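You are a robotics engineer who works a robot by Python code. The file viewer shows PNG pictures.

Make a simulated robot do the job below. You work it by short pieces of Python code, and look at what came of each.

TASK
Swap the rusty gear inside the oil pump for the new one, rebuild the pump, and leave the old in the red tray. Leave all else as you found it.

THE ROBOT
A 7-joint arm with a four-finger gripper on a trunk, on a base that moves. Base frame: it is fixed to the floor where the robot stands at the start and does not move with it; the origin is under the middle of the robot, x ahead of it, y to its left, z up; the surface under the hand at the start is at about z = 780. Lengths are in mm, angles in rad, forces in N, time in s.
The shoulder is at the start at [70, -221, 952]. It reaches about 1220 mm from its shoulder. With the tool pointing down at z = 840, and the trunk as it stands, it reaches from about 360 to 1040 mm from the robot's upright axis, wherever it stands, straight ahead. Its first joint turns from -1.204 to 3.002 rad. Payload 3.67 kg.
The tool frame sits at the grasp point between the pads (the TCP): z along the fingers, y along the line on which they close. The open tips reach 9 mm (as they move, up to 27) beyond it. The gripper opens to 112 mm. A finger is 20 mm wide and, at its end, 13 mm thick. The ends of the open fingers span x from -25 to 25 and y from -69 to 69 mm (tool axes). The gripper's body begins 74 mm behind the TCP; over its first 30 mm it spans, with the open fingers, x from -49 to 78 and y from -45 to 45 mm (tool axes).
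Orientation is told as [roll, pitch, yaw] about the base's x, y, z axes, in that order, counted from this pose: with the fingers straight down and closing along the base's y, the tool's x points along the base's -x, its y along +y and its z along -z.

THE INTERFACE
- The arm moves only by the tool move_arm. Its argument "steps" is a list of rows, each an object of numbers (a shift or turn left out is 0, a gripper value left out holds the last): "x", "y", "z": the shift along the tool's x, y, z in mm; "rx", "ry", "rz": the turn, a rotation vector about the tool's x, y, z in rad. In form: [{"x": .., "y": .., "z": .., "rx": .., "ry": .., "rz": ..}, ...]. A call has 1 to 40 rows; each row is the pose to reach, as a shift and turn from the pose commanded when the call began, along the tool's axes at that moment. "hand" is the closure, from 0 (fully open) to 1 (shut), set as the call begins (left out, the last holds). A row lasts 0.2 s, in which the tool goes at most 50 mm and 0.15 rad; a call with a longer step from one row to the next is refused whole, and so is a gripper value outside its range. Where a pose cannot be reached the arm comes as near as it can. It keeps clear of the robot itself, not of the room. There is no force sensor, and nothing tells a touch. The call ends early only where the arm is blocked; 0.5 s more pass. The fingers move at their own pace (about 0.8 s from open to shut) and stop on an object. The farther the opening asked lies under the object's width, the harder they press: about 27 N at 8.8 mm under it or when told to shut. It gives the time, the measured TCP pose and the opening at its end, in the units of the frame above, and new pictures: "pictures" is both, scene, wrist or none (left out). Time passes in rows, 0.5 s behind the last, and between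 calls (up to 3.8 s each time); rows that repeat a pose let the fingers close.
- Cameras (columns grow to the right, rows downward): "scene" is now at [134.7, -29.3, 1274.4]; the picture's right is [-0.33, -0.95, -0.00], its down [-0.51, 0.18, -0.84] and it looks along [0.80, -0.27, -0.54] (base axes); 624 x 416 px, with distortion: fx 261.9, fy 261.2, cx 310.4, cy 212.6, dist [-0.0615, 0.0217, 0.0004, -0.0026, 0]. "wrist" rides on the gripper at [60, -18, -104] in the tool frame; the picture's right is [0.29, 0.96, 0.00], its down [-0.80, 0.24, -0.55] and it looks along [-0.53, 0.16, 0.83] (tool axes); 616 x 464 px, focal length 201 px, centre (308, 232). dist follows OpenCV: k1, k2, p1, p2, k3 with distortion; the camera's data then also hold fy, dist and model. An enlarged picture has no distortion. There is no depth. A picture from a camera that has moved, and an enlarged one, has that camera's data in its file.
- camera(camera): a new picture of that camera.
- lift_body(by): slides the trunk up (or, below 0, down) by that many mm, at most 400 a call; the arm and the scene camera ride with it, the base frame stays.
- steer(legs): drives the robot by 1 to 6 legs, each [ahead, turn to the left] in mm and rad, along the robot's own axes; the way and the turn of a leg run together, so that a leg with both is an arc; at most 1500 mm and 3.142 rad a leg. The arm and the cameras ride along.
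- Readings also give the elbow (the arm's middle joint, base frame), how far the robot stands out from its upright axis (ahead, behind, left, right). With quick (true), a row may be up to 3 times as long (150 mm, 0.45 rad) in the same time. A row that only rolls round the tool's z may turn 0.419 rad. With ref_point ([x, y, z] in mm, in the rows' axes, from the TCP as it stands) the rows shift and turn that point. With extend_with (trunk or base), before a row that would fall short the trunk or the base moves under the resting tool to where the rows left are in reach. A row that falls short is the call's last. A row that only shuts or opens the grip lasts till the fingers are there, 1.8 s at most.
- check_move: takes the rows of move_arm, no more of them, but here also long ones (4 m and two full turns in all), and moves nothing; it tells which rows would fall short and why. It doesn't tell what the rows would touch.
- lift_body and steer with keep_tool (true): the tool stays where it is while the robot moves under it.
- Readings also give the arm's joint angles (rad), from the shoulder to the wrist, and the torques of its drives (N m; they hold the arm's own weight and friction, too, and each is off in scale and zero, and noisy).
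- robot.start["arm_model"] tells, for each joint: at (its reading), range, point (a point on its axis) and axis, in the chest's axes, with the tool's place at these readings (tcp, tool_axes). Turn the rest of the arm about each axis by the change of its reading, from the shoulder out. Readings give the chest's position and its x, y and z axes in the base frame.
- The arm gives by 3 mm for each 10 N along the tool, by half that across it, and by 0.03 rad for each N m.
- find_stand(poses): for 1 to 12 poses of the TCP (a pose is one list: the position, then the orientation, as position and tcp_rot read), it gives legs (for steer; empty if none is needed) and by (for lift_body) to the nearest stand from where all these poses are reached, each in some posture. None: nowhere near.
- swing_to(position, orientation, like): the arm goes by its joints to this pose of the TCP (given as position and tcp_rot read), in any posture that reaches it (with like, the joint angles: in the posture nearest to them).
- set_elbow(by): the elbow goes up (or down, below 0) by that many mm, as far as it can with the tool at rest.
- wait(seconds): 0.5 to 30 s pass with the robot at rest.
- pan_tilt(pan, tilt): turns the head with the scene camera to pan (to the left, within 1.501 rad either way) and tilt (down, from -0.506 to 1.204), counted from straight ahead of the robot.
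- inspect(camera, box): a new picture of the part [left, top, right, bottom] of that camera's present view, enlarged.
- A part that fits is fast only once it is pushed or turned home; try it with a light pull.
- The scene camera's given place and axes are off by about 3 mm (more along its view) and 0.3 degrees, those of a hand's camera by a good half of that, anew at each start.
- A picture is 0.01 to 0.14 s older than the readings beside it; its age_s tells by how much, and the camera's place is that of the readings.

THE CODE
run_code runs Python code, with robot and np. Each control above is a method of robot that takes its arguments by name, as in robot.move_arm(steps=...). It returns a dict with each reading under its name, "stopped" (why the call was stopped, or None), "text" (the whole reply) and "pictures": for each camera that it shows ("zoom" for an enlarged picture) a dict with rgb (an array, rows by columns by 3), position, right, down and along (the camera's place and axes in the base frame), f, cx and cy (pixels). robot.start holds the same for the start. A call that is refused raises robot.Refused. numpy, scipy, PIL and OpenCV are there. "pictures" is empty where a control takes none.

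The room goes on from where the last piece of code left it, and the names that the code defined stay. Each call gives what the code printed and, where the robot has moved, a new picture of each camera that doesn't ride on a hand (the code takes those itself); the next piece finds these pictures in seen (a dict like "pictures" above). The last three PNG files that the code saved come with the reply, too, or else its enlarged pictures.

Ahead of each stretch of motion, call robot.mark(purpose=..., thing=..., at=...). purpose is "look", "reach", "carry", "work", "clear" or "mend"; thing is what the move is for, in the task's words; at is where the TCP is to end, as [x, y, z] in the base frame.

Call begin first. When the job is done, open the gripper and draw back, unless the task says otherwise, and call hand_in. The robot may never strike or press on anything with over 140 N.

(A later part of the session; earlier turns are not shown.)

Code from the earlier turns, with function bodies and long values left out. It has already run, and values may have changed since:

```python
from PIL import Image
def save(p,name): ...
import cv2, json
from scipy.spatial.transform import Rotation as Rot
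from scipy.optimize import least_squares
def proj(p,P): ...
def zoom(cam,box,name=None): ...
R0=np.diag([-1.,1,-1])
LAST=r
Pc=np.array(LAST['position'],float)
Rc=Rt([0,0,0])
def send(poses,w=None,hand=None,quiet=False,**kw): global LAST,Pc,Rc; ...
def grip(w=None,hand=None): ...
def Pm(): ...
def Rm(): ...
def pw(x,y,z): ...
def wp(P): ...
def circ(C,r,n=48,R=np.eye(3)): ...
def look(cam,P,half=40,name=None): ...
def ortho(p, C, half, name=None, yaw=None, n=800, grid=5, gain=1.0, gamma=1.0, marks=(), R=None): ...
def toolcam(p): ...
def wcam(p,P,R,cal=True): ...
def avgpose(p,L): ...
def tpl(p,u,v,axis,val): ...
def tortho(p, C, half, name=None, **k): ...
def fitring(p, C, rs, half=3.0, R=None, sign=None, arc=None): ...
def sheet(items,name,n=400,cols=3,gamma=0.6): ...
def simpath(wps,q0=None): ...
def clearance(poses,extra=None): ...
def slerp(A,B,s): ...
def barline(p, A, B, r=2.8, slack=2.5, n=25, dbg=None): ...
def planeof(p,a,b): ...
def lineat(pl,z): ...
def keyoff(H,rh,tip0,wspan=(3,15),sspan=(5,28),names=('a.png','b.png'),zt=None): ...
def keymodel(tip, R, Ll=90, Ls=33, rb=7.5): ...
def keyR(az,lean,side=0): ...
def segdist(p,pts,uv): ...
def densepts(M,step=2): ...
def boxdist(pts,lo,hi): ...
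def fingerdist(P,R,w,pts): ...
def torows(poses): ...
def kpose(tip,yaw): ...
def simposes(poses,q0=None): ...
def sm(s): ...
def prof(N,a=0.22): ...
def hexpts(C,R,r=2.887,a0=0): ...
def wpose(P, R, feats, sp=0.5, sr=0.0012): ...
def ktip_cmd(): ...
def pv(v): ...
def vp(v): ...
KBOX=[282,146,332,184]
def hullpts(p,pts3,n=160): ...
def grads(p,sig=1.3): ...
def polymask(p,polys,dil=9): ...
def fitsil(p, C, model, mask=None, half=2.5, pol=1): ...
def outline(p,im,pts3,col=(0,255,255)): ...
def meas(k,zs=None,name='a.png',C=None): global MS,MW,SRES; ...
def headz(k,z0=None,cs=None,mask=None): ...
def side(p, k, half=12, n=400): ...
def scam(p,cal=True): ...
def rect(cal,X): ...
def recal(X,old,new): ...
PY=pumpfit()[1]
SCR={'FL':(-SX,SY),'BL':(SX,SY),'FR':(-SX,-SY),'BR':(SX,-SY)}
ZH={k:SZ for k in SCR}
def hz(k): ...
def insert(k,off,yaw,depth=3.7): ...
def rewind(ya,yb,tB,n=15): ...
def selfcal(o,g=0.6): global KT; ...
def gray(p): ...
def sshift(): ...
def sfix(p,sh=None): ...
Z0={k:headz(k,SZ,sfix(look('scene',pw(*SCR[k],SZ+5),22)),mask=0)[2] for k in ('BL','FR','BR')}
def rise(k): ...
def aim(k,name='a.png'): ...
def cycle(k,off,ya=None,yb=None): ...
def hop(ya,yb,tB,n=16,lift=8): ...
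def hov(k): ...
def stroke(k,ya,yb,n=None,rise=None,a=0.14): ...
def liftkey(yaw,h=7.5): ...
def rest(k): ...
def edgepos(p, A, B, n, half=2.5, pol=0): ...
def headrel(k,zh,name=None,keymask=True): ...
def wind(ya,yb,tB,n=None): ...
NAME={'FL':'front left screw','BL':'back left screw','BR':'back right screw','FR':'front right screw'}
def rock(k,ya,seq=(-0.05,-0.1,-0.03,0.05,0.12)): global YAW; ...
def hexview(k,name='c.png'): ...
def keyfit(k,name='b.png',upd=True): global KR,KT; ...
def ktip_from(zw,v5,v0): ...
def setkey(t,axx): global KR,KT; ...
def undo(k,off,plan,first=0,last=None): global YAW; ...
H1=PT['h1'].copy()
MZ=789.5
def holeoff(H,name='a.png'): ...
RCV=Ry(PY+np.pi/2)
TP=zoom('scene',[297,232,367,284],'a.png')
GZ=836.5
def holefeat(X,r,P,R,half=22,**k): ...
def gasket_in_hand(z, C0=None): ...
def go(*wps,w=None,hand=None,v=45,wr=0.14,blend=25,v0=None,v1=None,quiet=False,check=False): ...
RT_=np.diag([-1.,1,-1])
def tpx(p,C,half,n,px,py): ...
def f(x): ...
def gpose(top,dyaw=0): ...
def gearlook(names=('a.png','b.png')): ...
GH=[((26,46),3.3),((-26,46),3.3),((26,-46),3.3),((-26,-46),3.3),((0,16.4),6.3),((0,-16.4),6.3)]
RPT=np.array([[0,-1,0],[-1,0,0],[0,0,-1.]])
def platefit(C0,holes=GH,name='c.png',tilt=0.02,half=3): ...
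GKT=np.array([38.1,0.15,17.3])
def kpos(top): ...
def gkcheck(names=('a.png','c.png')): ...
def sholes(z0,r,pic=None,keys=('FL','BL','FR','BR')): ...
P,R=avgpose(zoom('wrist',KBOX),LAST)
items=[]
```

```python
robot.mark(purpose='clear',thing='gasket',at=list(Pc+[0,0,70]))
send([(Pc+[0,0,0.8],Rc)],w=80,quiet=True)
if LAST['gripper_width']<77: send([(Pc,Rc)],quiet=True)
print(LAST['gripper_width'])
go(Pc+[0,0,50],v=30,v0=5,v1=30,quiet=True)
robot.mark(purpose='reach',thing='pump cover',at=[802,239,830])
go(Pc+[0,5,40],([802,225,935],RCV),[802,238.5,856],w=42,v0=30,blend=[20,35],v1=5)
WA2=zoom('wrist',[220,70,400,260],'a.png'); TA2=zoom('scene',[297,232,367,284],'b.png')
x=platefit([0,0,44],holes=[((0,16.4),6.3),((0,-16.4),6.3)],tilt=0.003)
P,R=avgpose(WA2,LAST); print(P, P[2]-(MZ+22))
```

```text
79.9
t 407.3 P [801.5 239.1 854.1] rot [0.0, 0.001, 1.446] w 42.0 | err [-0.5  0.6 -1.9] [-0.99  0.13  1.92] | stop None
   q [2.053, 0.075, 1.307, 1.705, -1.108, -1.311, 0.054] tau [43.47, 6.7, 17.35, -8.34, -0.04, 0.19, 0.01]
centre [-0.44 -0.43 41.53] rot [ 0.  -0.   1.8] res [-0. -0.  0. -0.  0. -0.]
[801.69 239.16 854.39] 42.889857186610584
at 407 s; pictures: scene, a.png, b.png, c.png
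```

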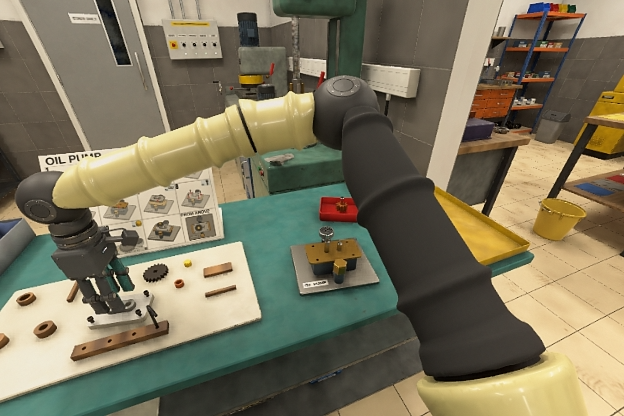

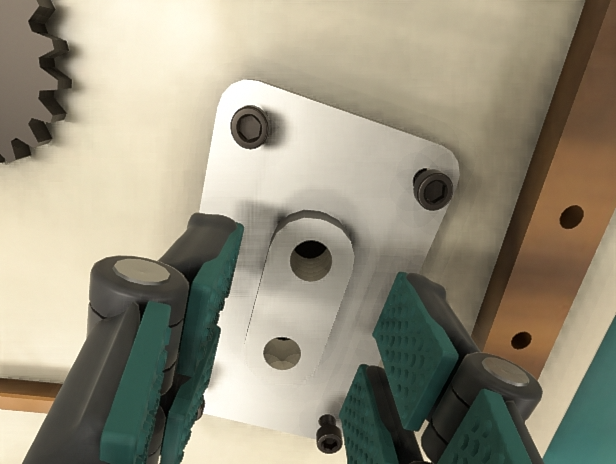

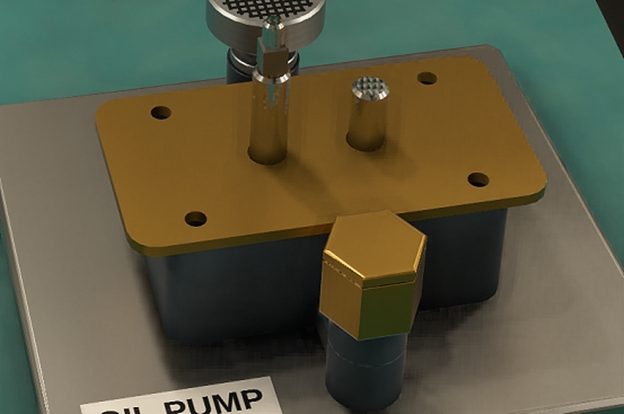

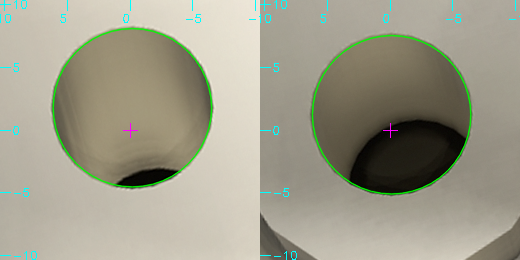

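```python
go(Pc+Rc@np.array([-0.3,-0.4,23.8]),v=10,v1=2)
grip(hand=1)
robot.mark(purpose='carry',thing='pump cover',at=list(pw(0,0,876.4)))
go(Pc+[0,0,28],v=8,v0=2.5,v1=8)
WB5=zoom('wrist',[240,70,380,280],'a.png'); TB5=look('scene',[802,238,835],60,'b.png')
x=platefit([0,0,18.5],holes=[((0,16.4),6.3),((0,-16.4),6.3)],tilt=0.003)
```

```text
t 408.7 P [802.7 239.4 831.7] rot [0.0, 0.001, 1.446] w 42.0 | err [ 0.27  0.65 -0.5 ] [-0.99  0.13  1.92] | stop None
   q [2.039, 0.068, 1.279, 1.714, -1.126, -1.278, 0.063] tau [43.88, 6.37, 17.45, -7.56, -0.17, 0.21, -0.06]
t 409.2 P [803.  239.2 831.3] rot [0.0, 0.001, 1.446] w 26.1 | err [ 0.57  0.45 -0.9 ] [-0.99  0.13  1.92] | stop None
   q [2.039, 0.068, 1.279, 1.714, -1.126, -1.278, 0.061] tau [43.15, 5.6, 17.65, -7.78, -0.18, 0.32, 0.06]
t 410.6 P [804.8 239.6 860.6] rot [0.0, 0.001, 1.446] w 26.1 | err [2.37 0.85 0.4 ] [-0.99  0.13  1.92] | stop None
   q [2.056, 0.075, 1.311, 1.698, -1.103, -1.318, 0.051] tau [45.8, 7.42, 18.61, -8.83, -0.03, 0.18, 0.09]
centre [ 0.55 -0.1  18.28] rot [-0.   -0.    2.43] res [-0.  0.  0.  0. -0. -0.]
at 411 s; pictures: scene, a.png, b.png, c.png
```

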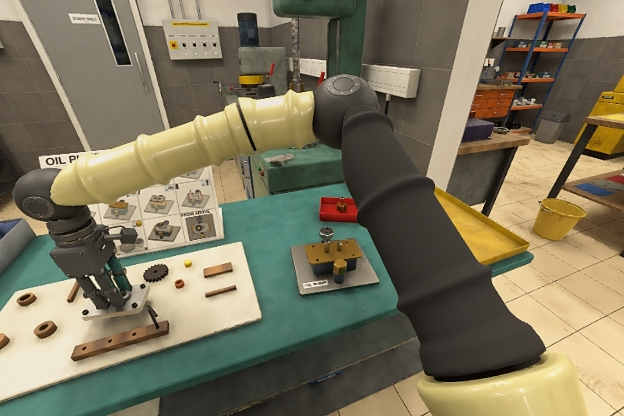

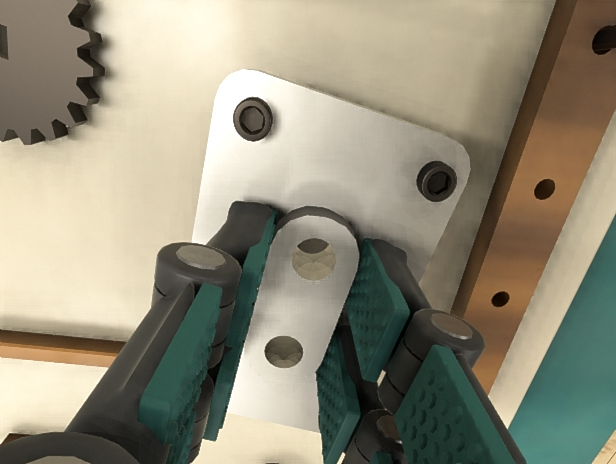

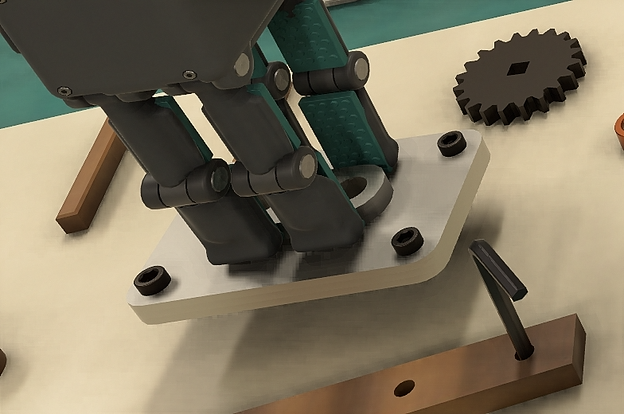

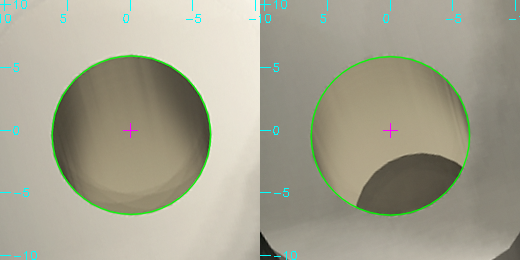

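```python
import inspect as _i
print(Pc, Pm(), LAST['opening'] if 'opening' in LAST else None)
print([k for k in LAST.keys()])
```

```text
[802.43 238.75 860.2 ] [804.8 239.6 860.6] None
['stopped', 'text', 't', 'position', 'tcp_rot', 'gripper_width', 'joint angles', 'joint torques', 'elbow', "joints allow a turn about the tool's z of", 'trunk travel left (down, up)', 'robot x, y, heading', 'stands out', 'chest position', 'chest axes', 'head pan, tilt', 'pictures']
at 411 s; pictures: none, as the robot has not moved
```

```python
p=robot.camera(camera='scene')['pictures']['scene']; save(p,'a.png')
p=robot.camera(camera='wrist')['pictures']['wrist']; save(p,'b.png')
z=look('scene',pw(0,0,850),90,'c.png')
print(LAST['text'])
```

```text
t: 410.6
position: [804.8, 239.6, 860.6]
tcp_rot: [0.0, 0.001, 1.446]
gripper_width: 26.1
joint angles: [2.056, 0.075, 1.311, 1.698, -1.103, -1.318, 0.051]
joint torques: [45.8, 7.42, 18.61, -8.83, -0.03, 0.18, 0.09]
elbow: [736.0, -227.8, 1186.0]
joints allow a turn about the tool's z of: [3.491, -3.142]
trunk travel left (down, up): [-400.0, 440.0]
robot x, y, heading: [201.2, 1.6, -0.002]
stands out: [656.0, 280.0, 300.0, 304.0]
chest position: [199.9, 0.9, 950.7]
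chest axes: [[1.0, 0.0, -0.0001], [0.0, 1.0, 0.0], [0.0001, 0.0, 1.0]]
head pan, tilt: [-0.332, 0.569]
at 411 s; pictures: a.png, b.png, c.png
```

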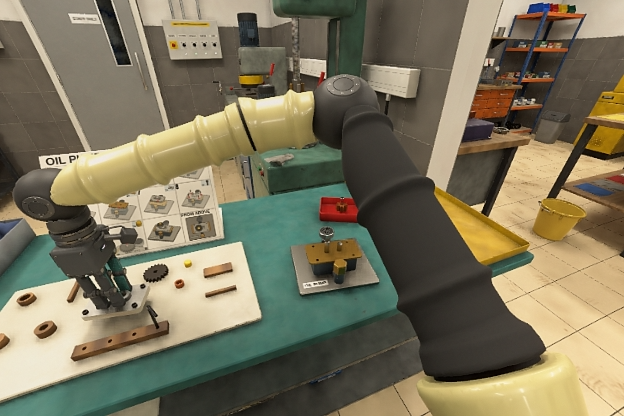

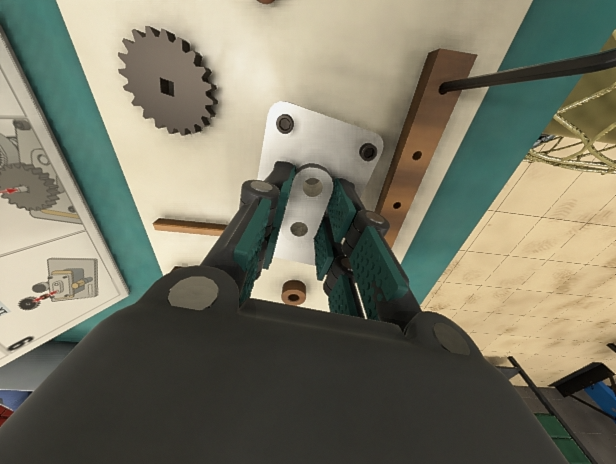

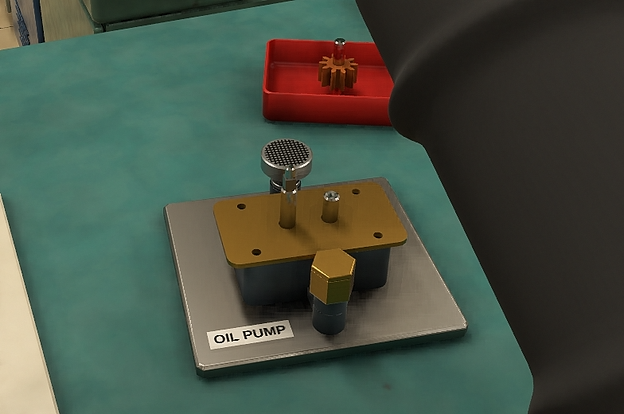

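```python
print(RCV, Rm(), GH, RPT, RT_, NAME, ZH, Z0, KBOX)
```

```text
[[-0.13 -0.99  0.  ]
 [-0.99  0.13  0.  ]
 [ 0.    0.   -1.  ]] [[-0.12 -0.99 -0.  ]
 [-0.99  0.12 -0.  ]
 [ 0.    0.   -1.  ]] [((26, 46), 3.3), ((-26, 46), 3.3), ((26, -46), 3.3), ((-26, -46), 3.3), ((0, 16.4), 6.3), ((0, -16.4), 6.3)] [[ 0. -1.  0.]
 [-1.  0.  0.]
 [ 0.  0. -1.]] [[-1.  0.  0.]
 [ 0.  1.  0.]
 [ 0.  0. -1.]] {'FL': 'front left screw', 'BL': 'back left screw', 'BR': 'back right screw', 'FR': 'front right screw'} {'FL': 858.0, 'BL': 858.1, 'FR': 858.0, 'BR': 858.05} {'BL': np.float64(854.0732727098138), 'FR': np.float64(854.1612192287581), 'BR': np.float64(854.2504253020943), 'FL': np.float64(854.0732727098138)} [282, 146, 332, 184]
at 411 s; pictures: none, as the robot has not moved
```

```python
RCV2=Rot.from_euler('z',0.0024).as_matrix()@RCV
robot.mark(purpose='carry',thing='pump cover',at=list(pw(-0.6,0.55,876.3)))
go([802.4,238.8,900],([802,60,946],RCV2),(pw(-0.6,0.55,946),RCV2),(pw(-0.6,0.55,935),RCV2),v=42,blend=30,v1=5)
p=robot.camera(camera='wrist')['pictures']['wrist']; save(p,'b.png')
zs=look('scene',pw(0,0,880),70,'a.png')
zw=look('wrist',pw(0,10,890),45,'c.png')
print(wp(Pm()))
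```

```text
t 414.3 P [ 800.7 -250.   934.1] rot [0.0, 0.001, 1.446] w 26.1 | err [ 0.81  1.21 -0.9 ] [-0.99  0.12 -0.48] | stop None
   q [2.227, 1.005, 1.222, 2.086, -1.169, -1.597, -0.422] tau [34.06, -14.79, 18.95, -7.65, -0.01, -0.01, 0.1]
[  0.05   1.85 934.1 ]
at 414 s; pictures: scene, b.png, a.png, c.png
```

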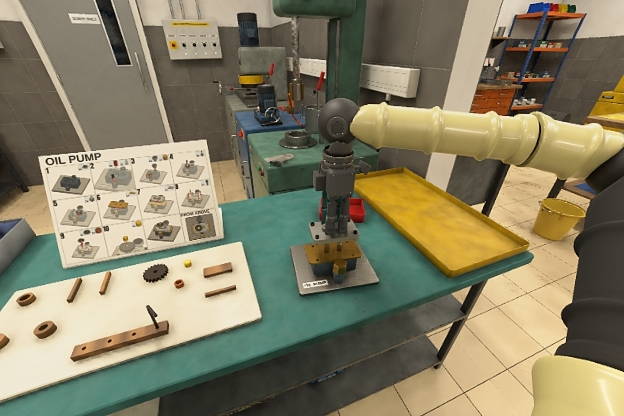

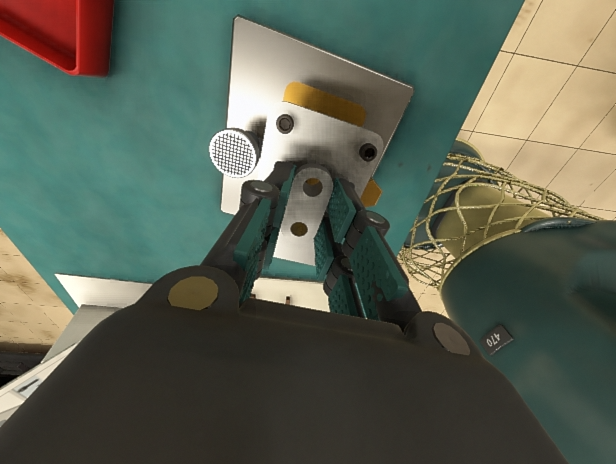

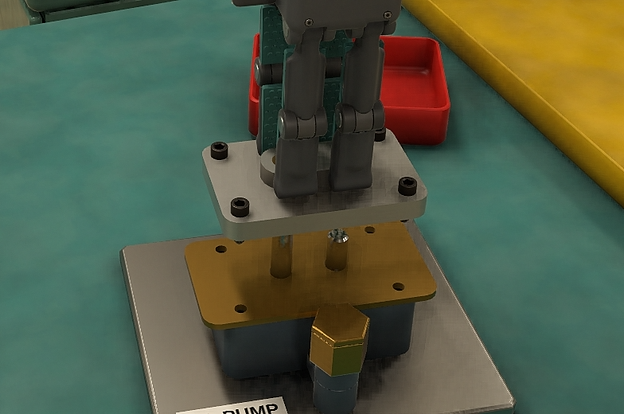

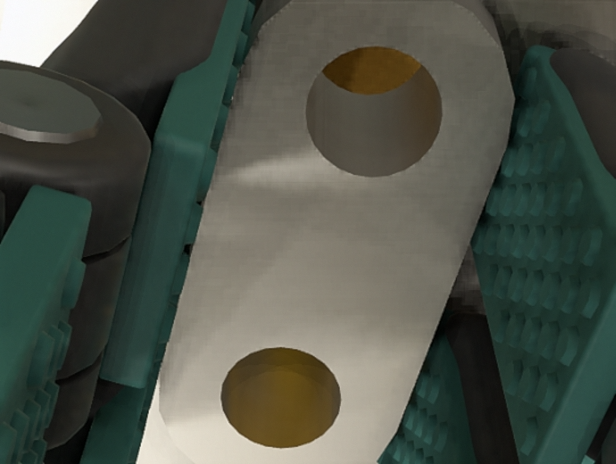

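```python
go(pw(-0.6,-0.2,923.5),v=6)
print(wp(Pm()))
def covfit(name='c.png'):
    # cover centre from the wrist picture, and the pump from the same pose
    zw=look('wrist',pw(0,-50,GZ+10),45); P,R=avgpose(zw,LAST); cw=wcam(zw,P,R)
    C=P+R@np.array([0.55,-0.1,18.3]); print('cover centre',wp(C),'yaw',np.arctan2(-R[1,1],-R[0,1])-PY)
    return cw
cw=covfit()
ortho(cw,pw(0,-45,GZ),45,'c.png',marks=[np.array([pw(x,y,GZ) for x,y in[(-36,-56),(36,-56),(36,56),(-36,56),(-36,-56)]])])
zs=look('scene',pw(0,0,870),60,'a.png')
```

```text
t 415.5 P [ 800.1 -252.3  923. ] rot [0.0, 0.001, 1.446] w 26.1 | err [ 0.3  -0.35 -0.5 ] [-0.99  0.12 -0.48] | stop None
   q [2.199, 1.014, 1.234, 2.096, -1.19, -1.592, -0.417] tau [34.42, -14.03, 19.1, -6.66, -0.01, 0.04, 0.05]
[ -0.25  -0.51 923.  ]
cover centre [  0.35  -0.39 904.68] yaw 0.003067918095277386
at 416 s; pictures: scene, c.png, a.png
```

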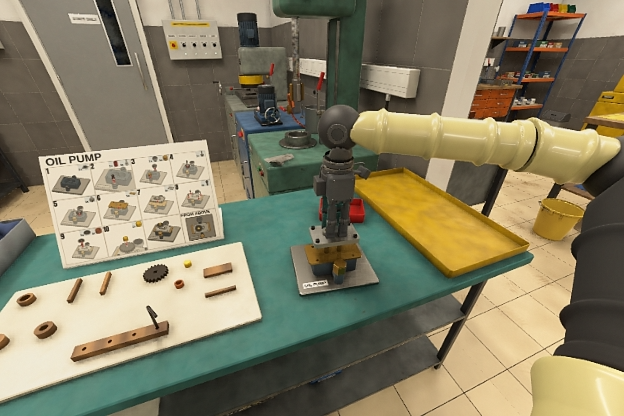

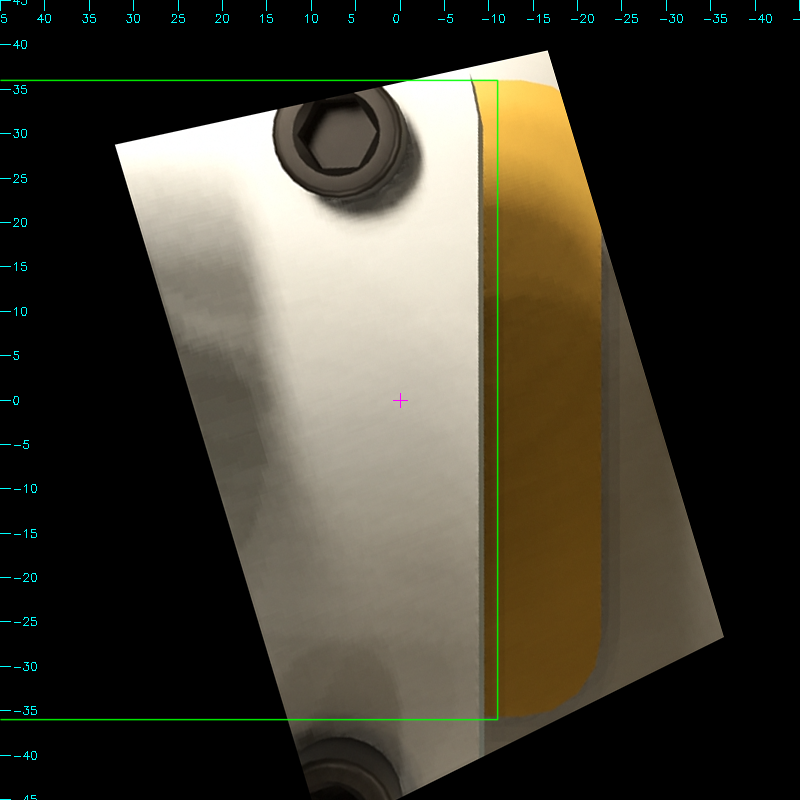

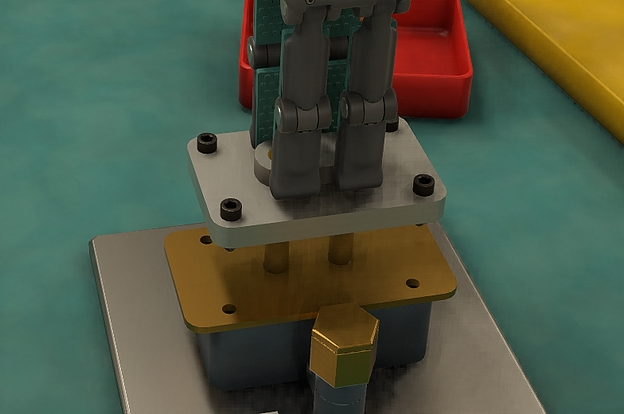

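```python
go(pw(-0.7,0.1,907),v=3.5)
print(wp(Pm())); cw=covfit()
```

```text
t 417.6 P [ 801.2 -252.4  906.1] rot [0.002, 0.001, 1.446] w 26.1 | err [ 1.47 -0.76 -0.9 ] [-0.74  2.11 -0.48] | stop None
   q [2.185, 1.019, 1.216, 2.108, -1.211, -1.569, -0.415] tau [33.62, -13.68, 19.03, -7.49, -0.09, 0.16, -0.01]
[  0.85  -0.47 906.1 ]
cover centre [  0.84  -1.29 887.62] yaw 0.002939563430936834
at 418 s; pictures: scene, 968_zoom.png
```

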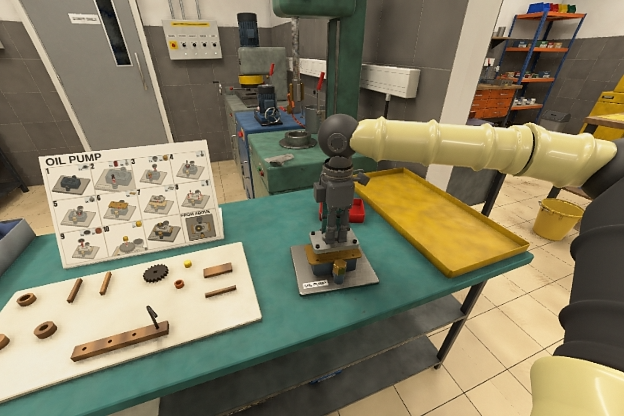

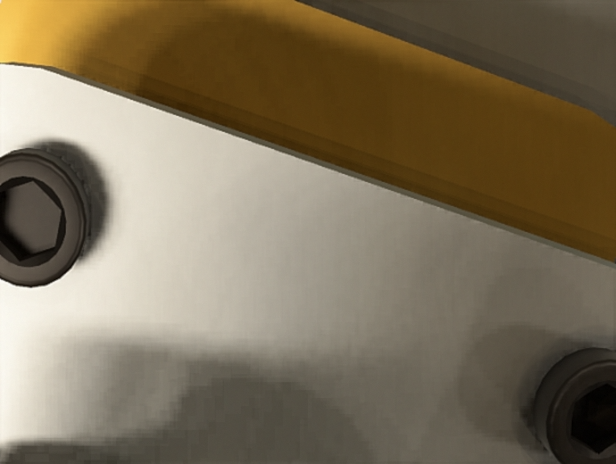

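```python
go(pw(-0.7,0.5,889),v=4)
print(wp(Pm())); cw=covfit(); zs=look('scene',pw(0,0,850),55,'a.png')
```

```text
t 419.4 P [ 801.1 -251.7  889.7] rot [0.002, 0.001, 1.446] w 26.1 | err [ 1.32 -0.45  0.7 ] [-0.74  2.11 -0.48] | stop None
   q [2.173, 1.021, 1.199, 2.121, -1.234, -1.545, -0.412] tau [33.86, -12.34, 19.09, -6.35, -0.04, 0.16, -0.05]
[  0.66   0.22 889.7 ]
cover centre [  1.04  -0.46 871.22] yaw 0.003242100172091547
at 419 s; pictures: scene, a.png
```

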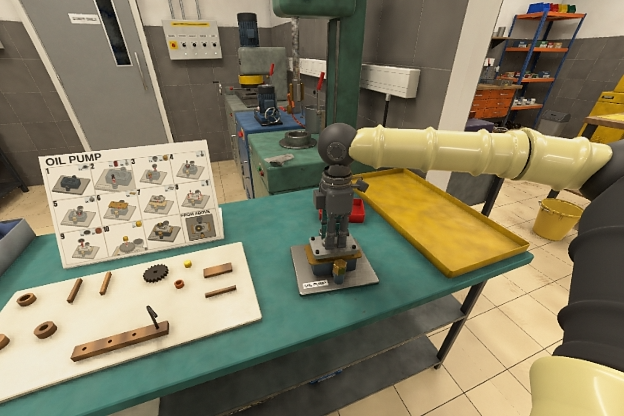

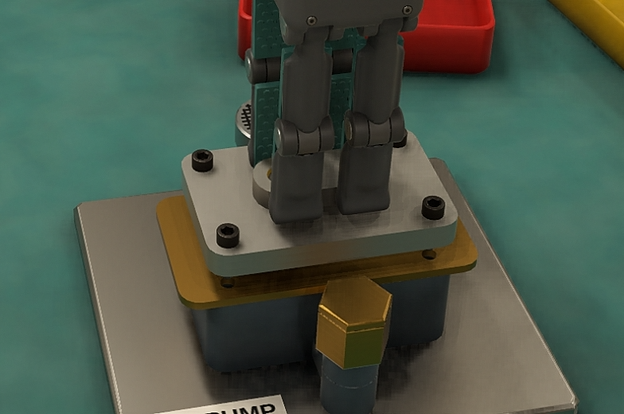

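```python
go(pw(-0.5,0.4,875.2),v=3.5)
print(wp(Pm())); cw=covfit(); zs=look('scene',pw(0,0,850),55,'a.png'); zw=look('wrist',pw(0,-20,850),60,'b.png')
```

```text
t 421.0 P [ 800.6 -250.9  877.5] rot [0.0, 0.001, 1.446] w 26.1 | err [0.63 0.47 2.3 ] [-0.99  0.12 -0.48] | stop None
   q [2.162, 1.023, 1.185, 2.128, -1.25, -1.527, -0.408] tau [30.36, -12.28, 16.09, -6.78, -0.13, -0.13, -0.02]
[  0.07   0.95 877.5 ]
cover centre [  0.53  -0.54 858.59] yaw 0.0034366822337724146
at 421 s; pictures: scene, a.png, b.png
```

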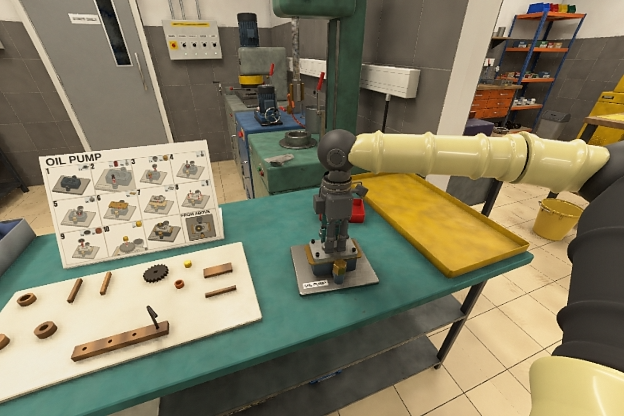

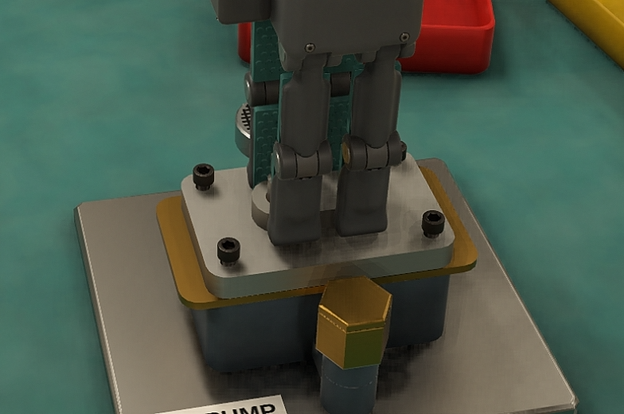

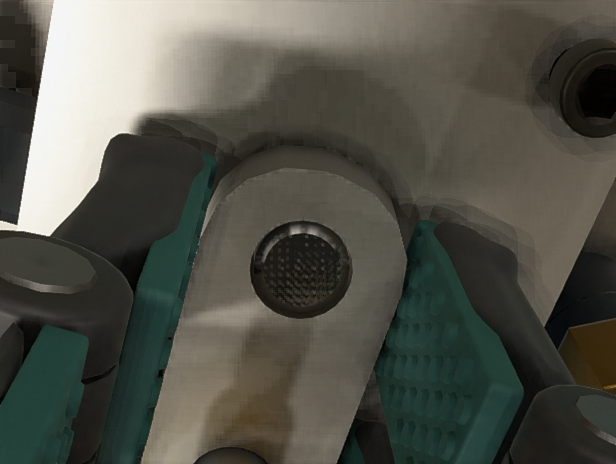

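```python
zk=look('scene',np.array(H1)+[0,0,45],62,'a.png'); csk=scam(zk)
print(H1, R0 if 'R0' in globals() else None)
pts=keymodel(np.array(H1)+[0,0,-11],keyR(3.72,0.13))
A=zk['rgb'].copy()
U=proj(csk,pts); cv2.polylines(A,[np.round(U*16).astype(np.int32)],False,(0,255,0),1,cv2.LINE_AA,4)
Image.fromarray(np.hstack([zk['rgb'],A])).save('b.png'); print(U)
for k in SCR: print(k, rest(k))
```

```text
[726.65 157.15 803.46] [[-1.  0.  0.]
 [ 0.  1.  0.]
 [ 0.  0. -1.]]
[[359.34 290.81]
 [305.47 179.62]
 [304.51 177.43]
 [304.08 175.94]
 [304.21 175.22]
 [304.9  175.33]
 [306.12 176.26]
 [307.8  177.97]
 [309.87 180.38]
 [344.52 222.62]]
FL [-26.05  45.78   4.1 ]
BL [25.92 45.63  4.08]
FR [-26.15 -46.34   3.97]
BR [ 25.87 -46.33   3.91]
at 421 s; pictures: a.png, b.png
```

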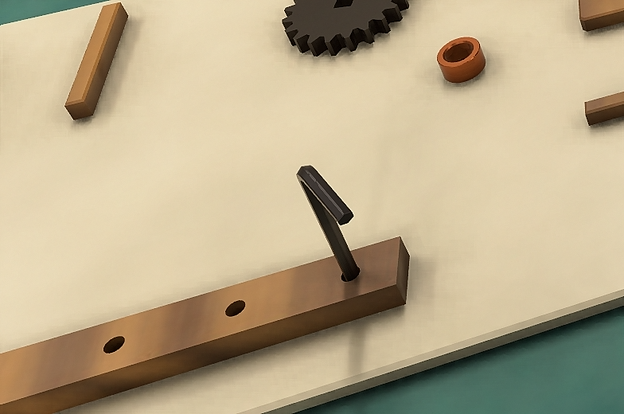

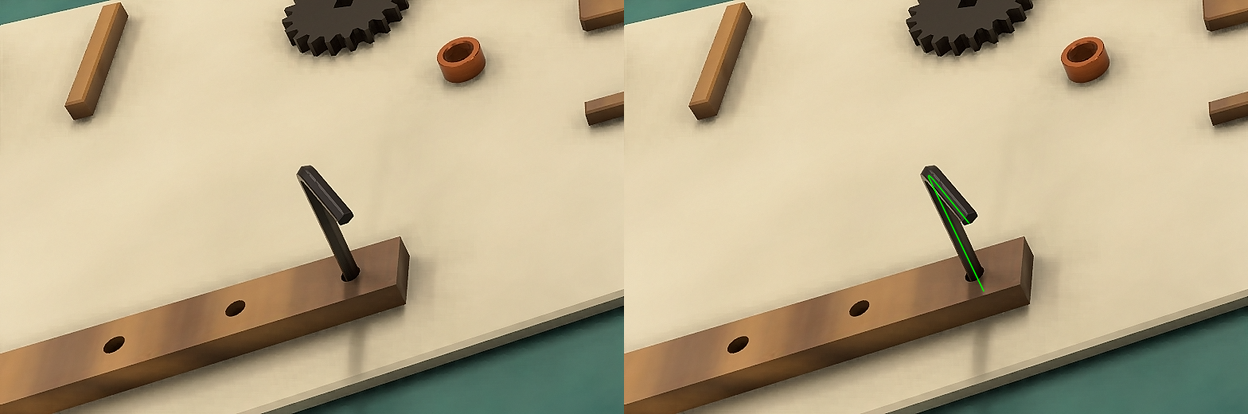

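```python
zk=look('scene',np.array(H1)+[-5,-3,42],30,'a.png'); csk=scam(zk)
A=(255*(zk['rgb']/255.)**0.6).astype(np.uint8)
def keyat(az,lean,side=0,dx=0,dy=0,dz=0):
    Rk=keyR(az,lean,side); mid=np.array(H1)+[dx,dy,-5.8+dz]; return mid-Rk[:,2]*5.3,Rk
tip,Rk=keyat(3.72,0.13); U=proj(csk,keymodel(tip,Rk)); B=A.copy(); cv2.polylines(B,[np.round(U*16).astype(np.int32)],False,(0,255,0),1,cv2.LINE_AA,4)
cv2.polylines(B,[np.round(proj(csk,circ(H1,3.6))*16).astype(np.int32)],True,(0,255,255),1,cv2.LINE_AA,4)
Image.fromarray(np.hstack([A,B])).resize((2*1248//1*3//4*1,624)).save('b.png'); print(U)
```

```text
[[393.72 356.89]
 [282.53 127.55]
 [280.54 123.03]
 [279.66 119.95]
 [279.93 118.47]
 [281.34 118.69]
 [283.85 120.6 ]
 [287.32 124.12]
 [291.58 129.08]
 [362.95 216.1 ]]
at 421 s; pictures: a.png, b.png
```

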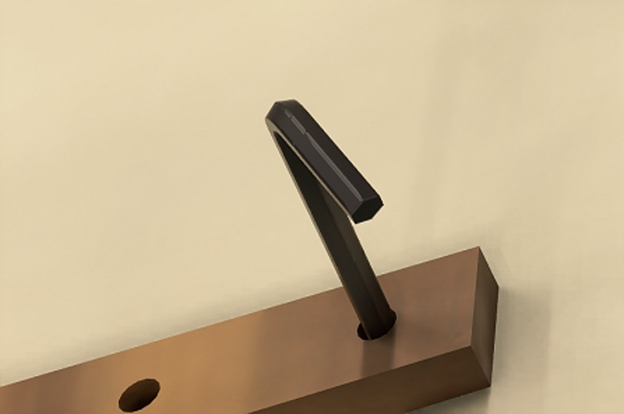

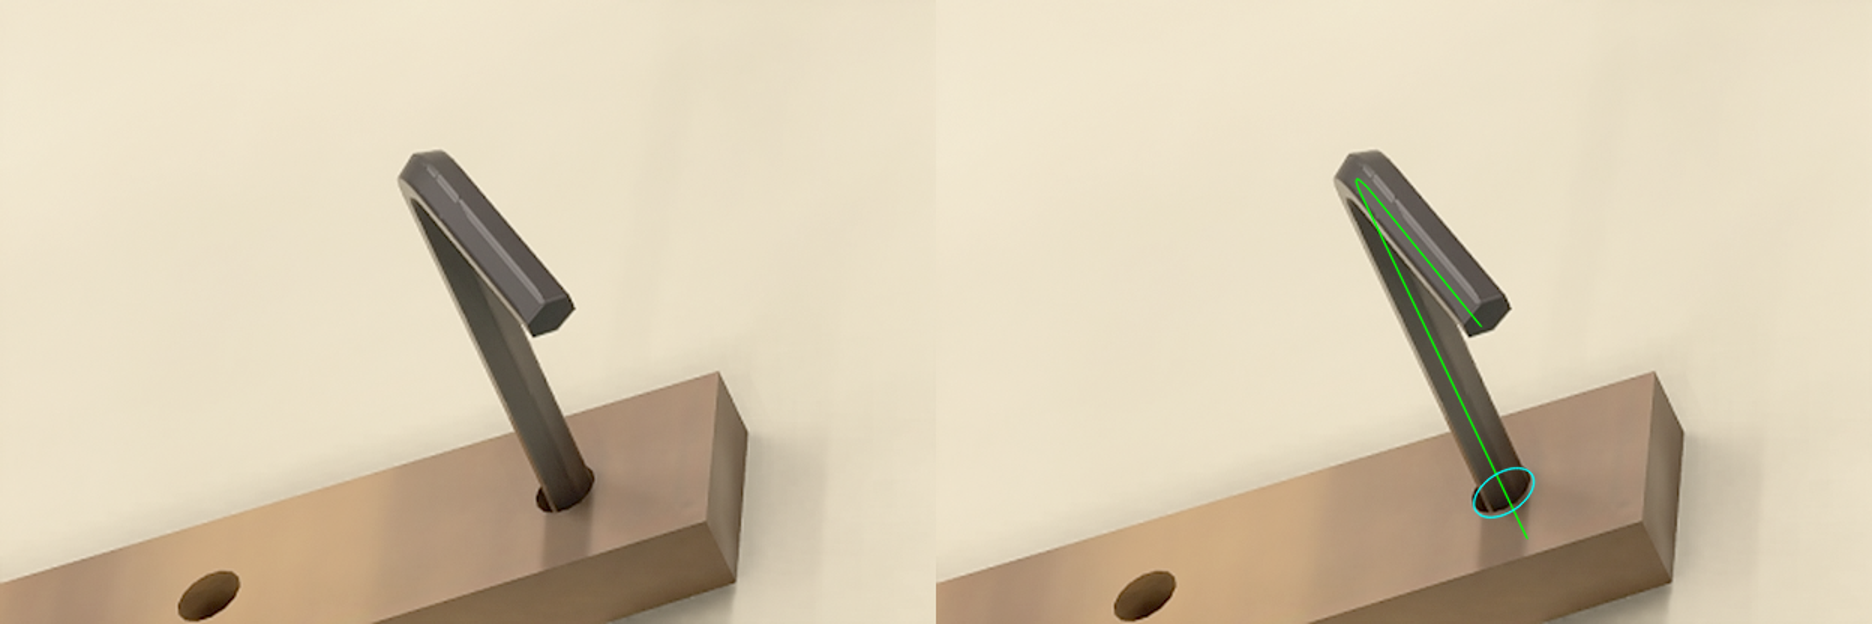

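```python
tip,Rk=keyat(3.735,0.125,0.0,0,-0.3,0.8)
RG=Rk@R0; PG=tip+Rk@np.array([15,0,87.]); PH=PG+Rk[:,2]*42
print(PG,PH)
robot.mark(purpose='clear',thing='pump cover',at=list(pw(0,0,930)))
grip(w=37)
ps=go(pw(-0.5,0.4,940),(PH+[0,-20,22],RG),(PH,RG),v=45,wr=0.22,blend=22,v1=8,check=True)
```

```text
[705.87 142.83 877.66] [701.53 139.9  919.33]
t 421.6 P [ 801.6 -253.2  875.2] rot [0.0, 0.001, 1.446] w 37.0 | err [ 1.63 -1.83  0.  ] [-0.99  0.12 -0.48] | stop None
   q [2.161, 1.023, 1.183, 2.129, -1.253, -1.525, -0.408] tau [31.34, -13.58, 16.61, -5.32, 0.27, 0.02, 0.03]
15 rows [ 2.    0.33  1.57  2.09 -1.26 -1.44 -1.98  0.  ] max ik err 9.653120381525299e-06
every row is in reach
at 422 s; pictures: scene
```

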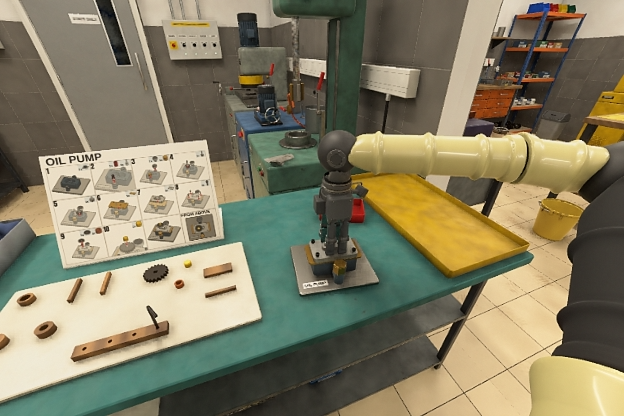

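```python
robot.mark(purpose='reach',thing='hex key',at=list(PG))
go(pw(-0.5,0.4,946),(PH+[0,-20,24],RG),(PH,RG),v=42,wr=0.2,blend=22,v1=8)
p=robot.camera(camera='wrist')['pictures']['wrist']; save(p,'c.png')
zw=look('wrist',tip+Rk@np.array([12,0,62.]),34); P,R=avgpose(zw,LAST); cwk=wcam(zw,P,R)
zk=look('scene',np.array(H1)+[-5,-3,42],30); csk=scam(zk)
def showkey(tip,Rk,name='a.png'):
    ims=[]
    for z,c in((zw,cwk),(zk,csk)):
        A=(255*(z['rgb']/255.)**0.6).astype(np.uint8); cv2.polylines(A,[np.round(proj(c,keymodel(tip,Rk))*16).astype(np.int32)],False,(0,255,0),1,cv2.LINE_AA,4)
        cv2.polylines(A,[np.round(proj(c,circ(H1,3.6))*16).astype(np.int32)],True,(0,255,255),1,cv2.LINE_AA,4); ims.append(np.pad(A,((0,464-A.shape[0]),(0,0),(0,0))))
    Image.fromarray(np.hstack(ims)).save(name)
showkey(tip,Rk); save(zw,'b.png')
```

```text
t 425.3 P [700.9 140.2 919.1] rot [-0.002, 0.127, -2.545] w 37.0 | err [-0.63  0.3  -0.23] [ 2.76 -0.54  3.44] | stop None
   q [1.991, 0.326, 1.58, 2.089, -1.269, -1.447, -1.977] tau [38.97, 1.8, 17.47, -8.06, -0.3, 0.18, 0.0]
at 425 s; pictures: scene, c.png, a.png, b.png
```

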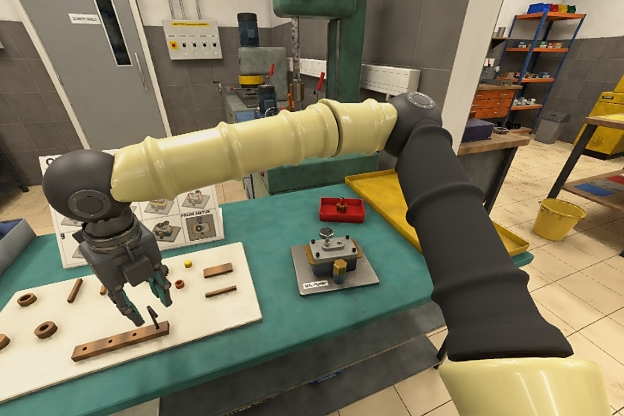

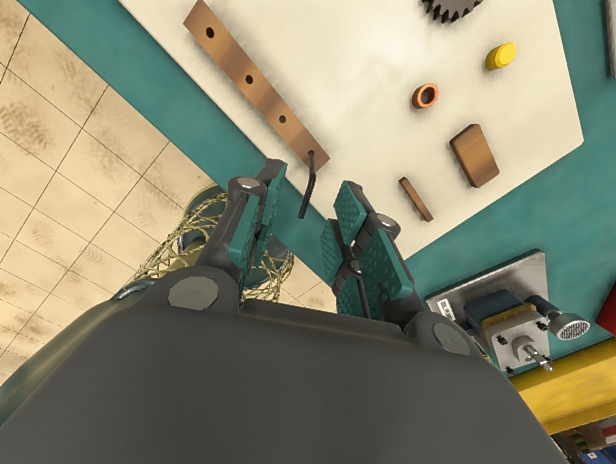

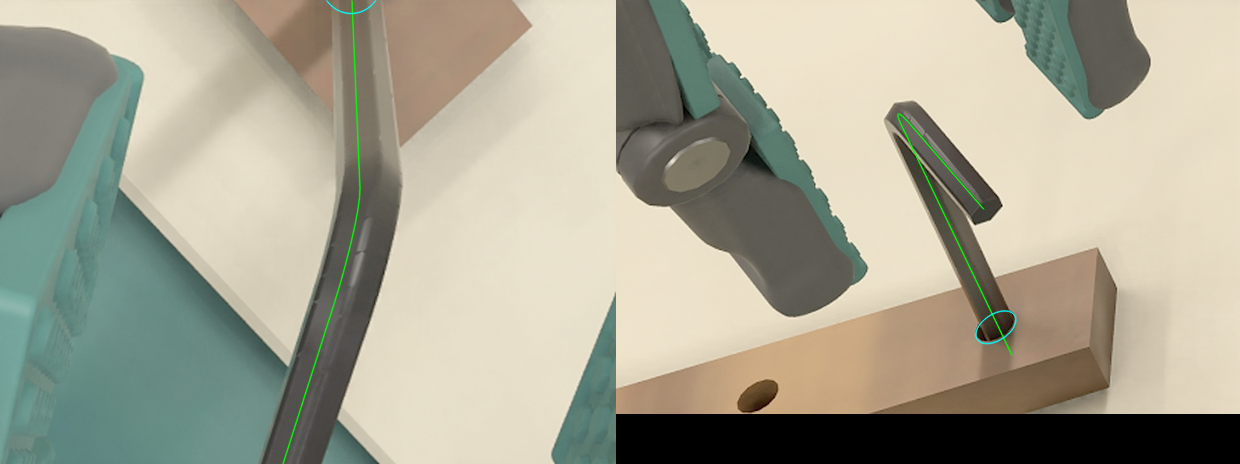

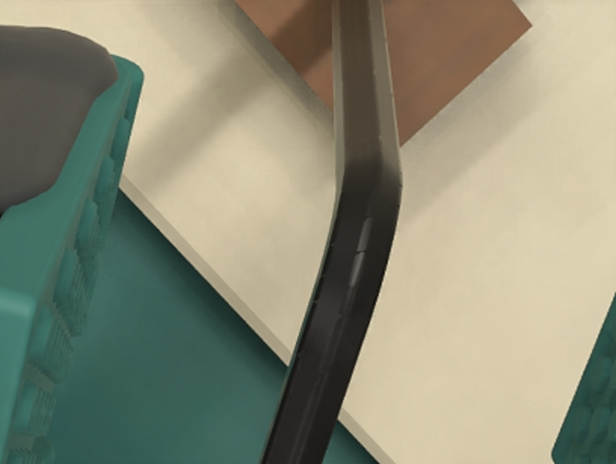

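```python
zw=zoom('wrist',[255,142,365,225]); P,R=avgpose(zw,LAST); cwk=wcam(zw,P,R); showkey(tip,Rk); save(zw,'b.png')
```

```text
at 425 s; pictures: a.png, b.png
```

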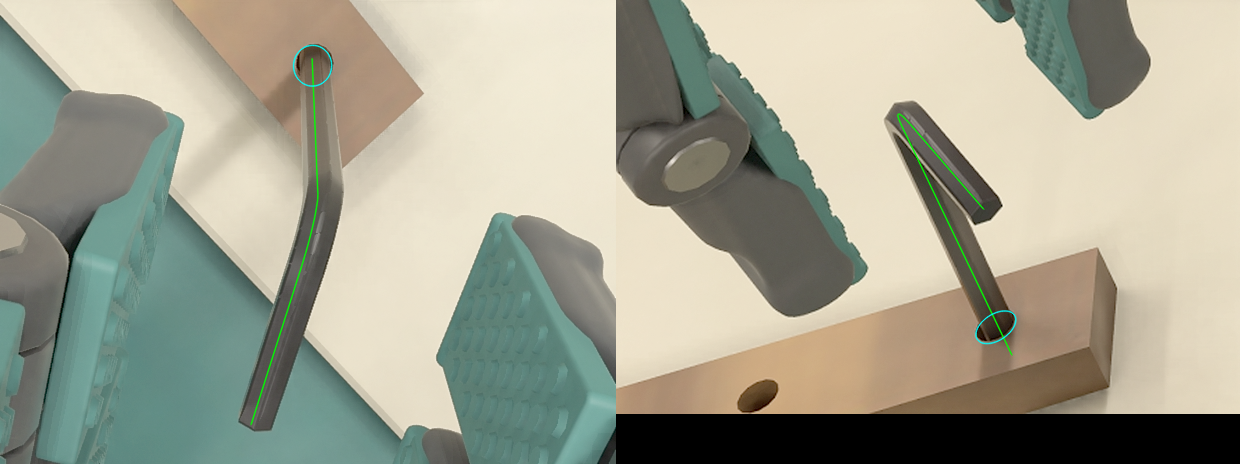

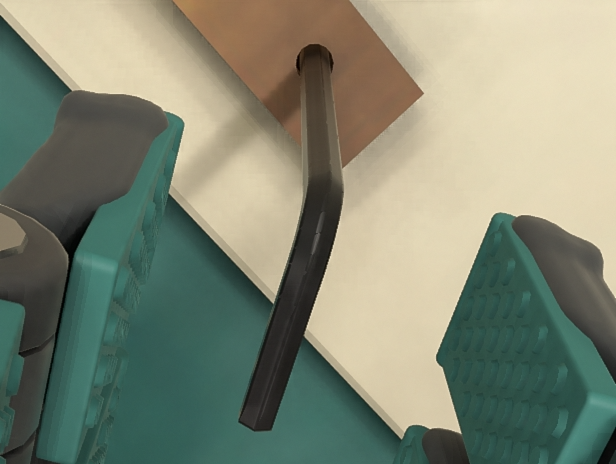

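```python
def f(x):
    t_,R_=keyat(*x); M=keymodel(t_,R_); r=[]
    for uv in [(318,100),(322.5,170),(297,300),(263,400)]: r.append(segdist(cwk,M,np.array(uv,float))/8)
    r+=list((proj(cwk,M[-1])[0]-[255.5,424])/8*[1,0.5]); r+=list((proj(csk,M[-1])[0]-[368,208])/6)
    for uv in [(346.5,260),(368,305)]: r.append(segdist(csk,M[:2],np.array(uv,float))/6)
    return np.r_[r,(x[1]-0.13)/0.03,x[2]/0.05,x[3]/1.0,x[4]/1.0,(x[5]-0.5)/1.5]
s=least_squares(f,[3.735,0.125,0,0,-0.3,0.8],x_scale=[.02,.01,.01,1,1,1]); np.set_printoptions(precision=3); print(s.x,s.fun); np.set_printoptions(precision=2)
tip,Rk=keyat(*s.x); showkey(tip,Rk)
RG=Rk@R0; PG=tip+Rk@np.array([15,0,87.]); print(tip,PG,PG-(PH-Rk[:,2]*42), P-Pc)
```

```text
[ 3.723  0.125 -0.017  0.11   0.315  0.554] [-0.47  -0.153 -0.193 -0.148 -0.139 -0.131  0.197 -0.238 -0.479 -0.234 -0.158 -0.342  0.11   0.315  0.036]
[727.27 157.9  792.96] [706.56 142.52 877.39] [ 1.04 -0.86 -0.27] [0.08 0.5  0.75]
at 425 s; pictures: a.png
```

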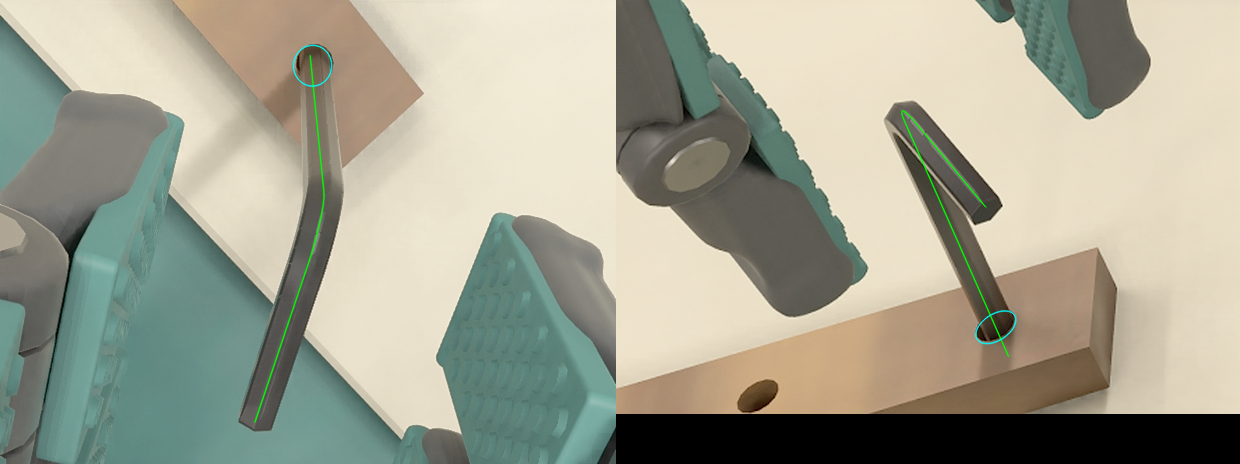

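```python
go((PG+Rk[:,2]*20,RG),(PG,RG),w=22,v=14,v1=3)
grip(hand=1)
zw=zoom('wrist',[275,135,345,215],'b.png'); Pg,Rg=avgpose(zw,LAST); print('tip in tool by model',Rg.T@(tip-Pg))
zk=look('scene',np.array(H1)+[-5,-3,42],30,'a.png')
```

```text
t 426.9 P [709.3 143.  877.9] rot [-0.017, 0.126, -2.557] w 22.1 | err [2.74 0.48 0.51] [ 0.33 -0.68  3.43] | stop None
   q [1.953, 0.323, 1.529, 2.107, -1.328, -1.396, -1.958] tau [40.18, 1.35, 18.32, -6.11, -0.24, 0.24, 0.03]
t 427.7 P [706.  142.5 876.3] rot [-0.017, 0.126, -2.557] w 5.3 | err [-0.56 -0.02 -1.09] [ 0.33 -0.68  3.43] | stop None
   q [1.951, 0.321, 1.529, 2.105, -1.328, -1.396, -1.958] tau [40.85, 1.26, 17.59, -7.03, -0.34, 0.17, 0.05]
tip in tool by model [13.85  0.67 86.13]
at 428 s; pictures: scene, b.png, a.png
```

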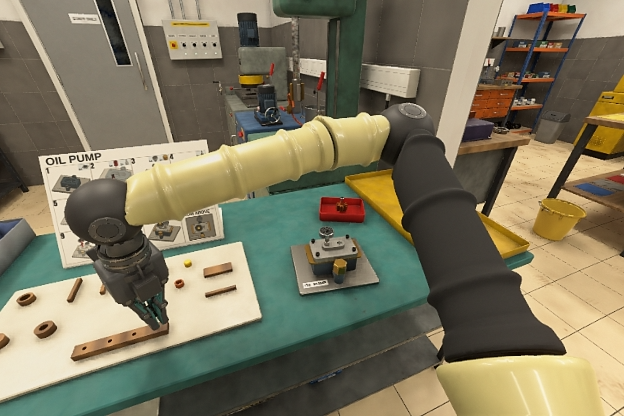

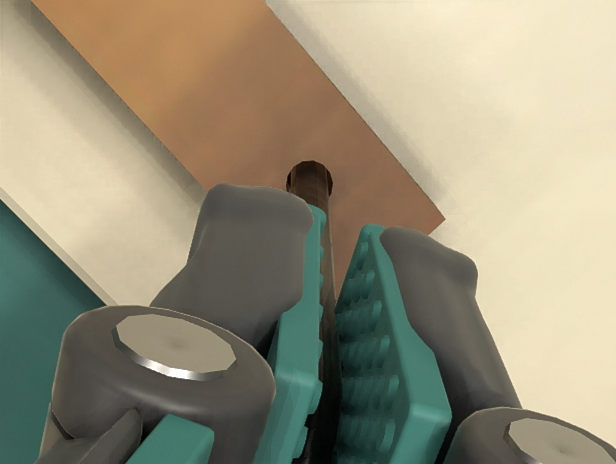

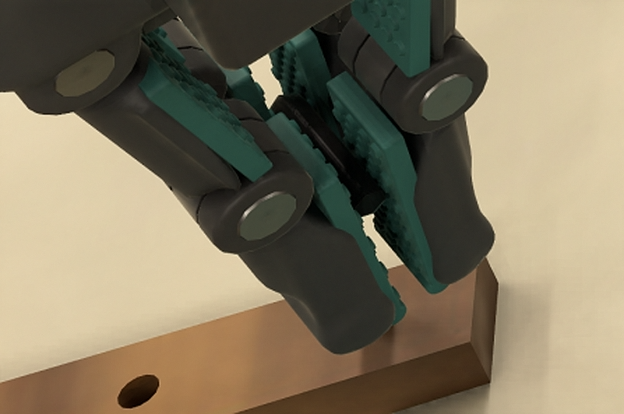

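```python
z=zoom('scene',[120,136,230,210],'a.png'); z=zoom('scene',[120,185,230,259],'b.png')
z=look('scene',pw(0,0,858),45,'c.png')
```

```text
at 428 s; pictures: a.png, b.png, c.png
```

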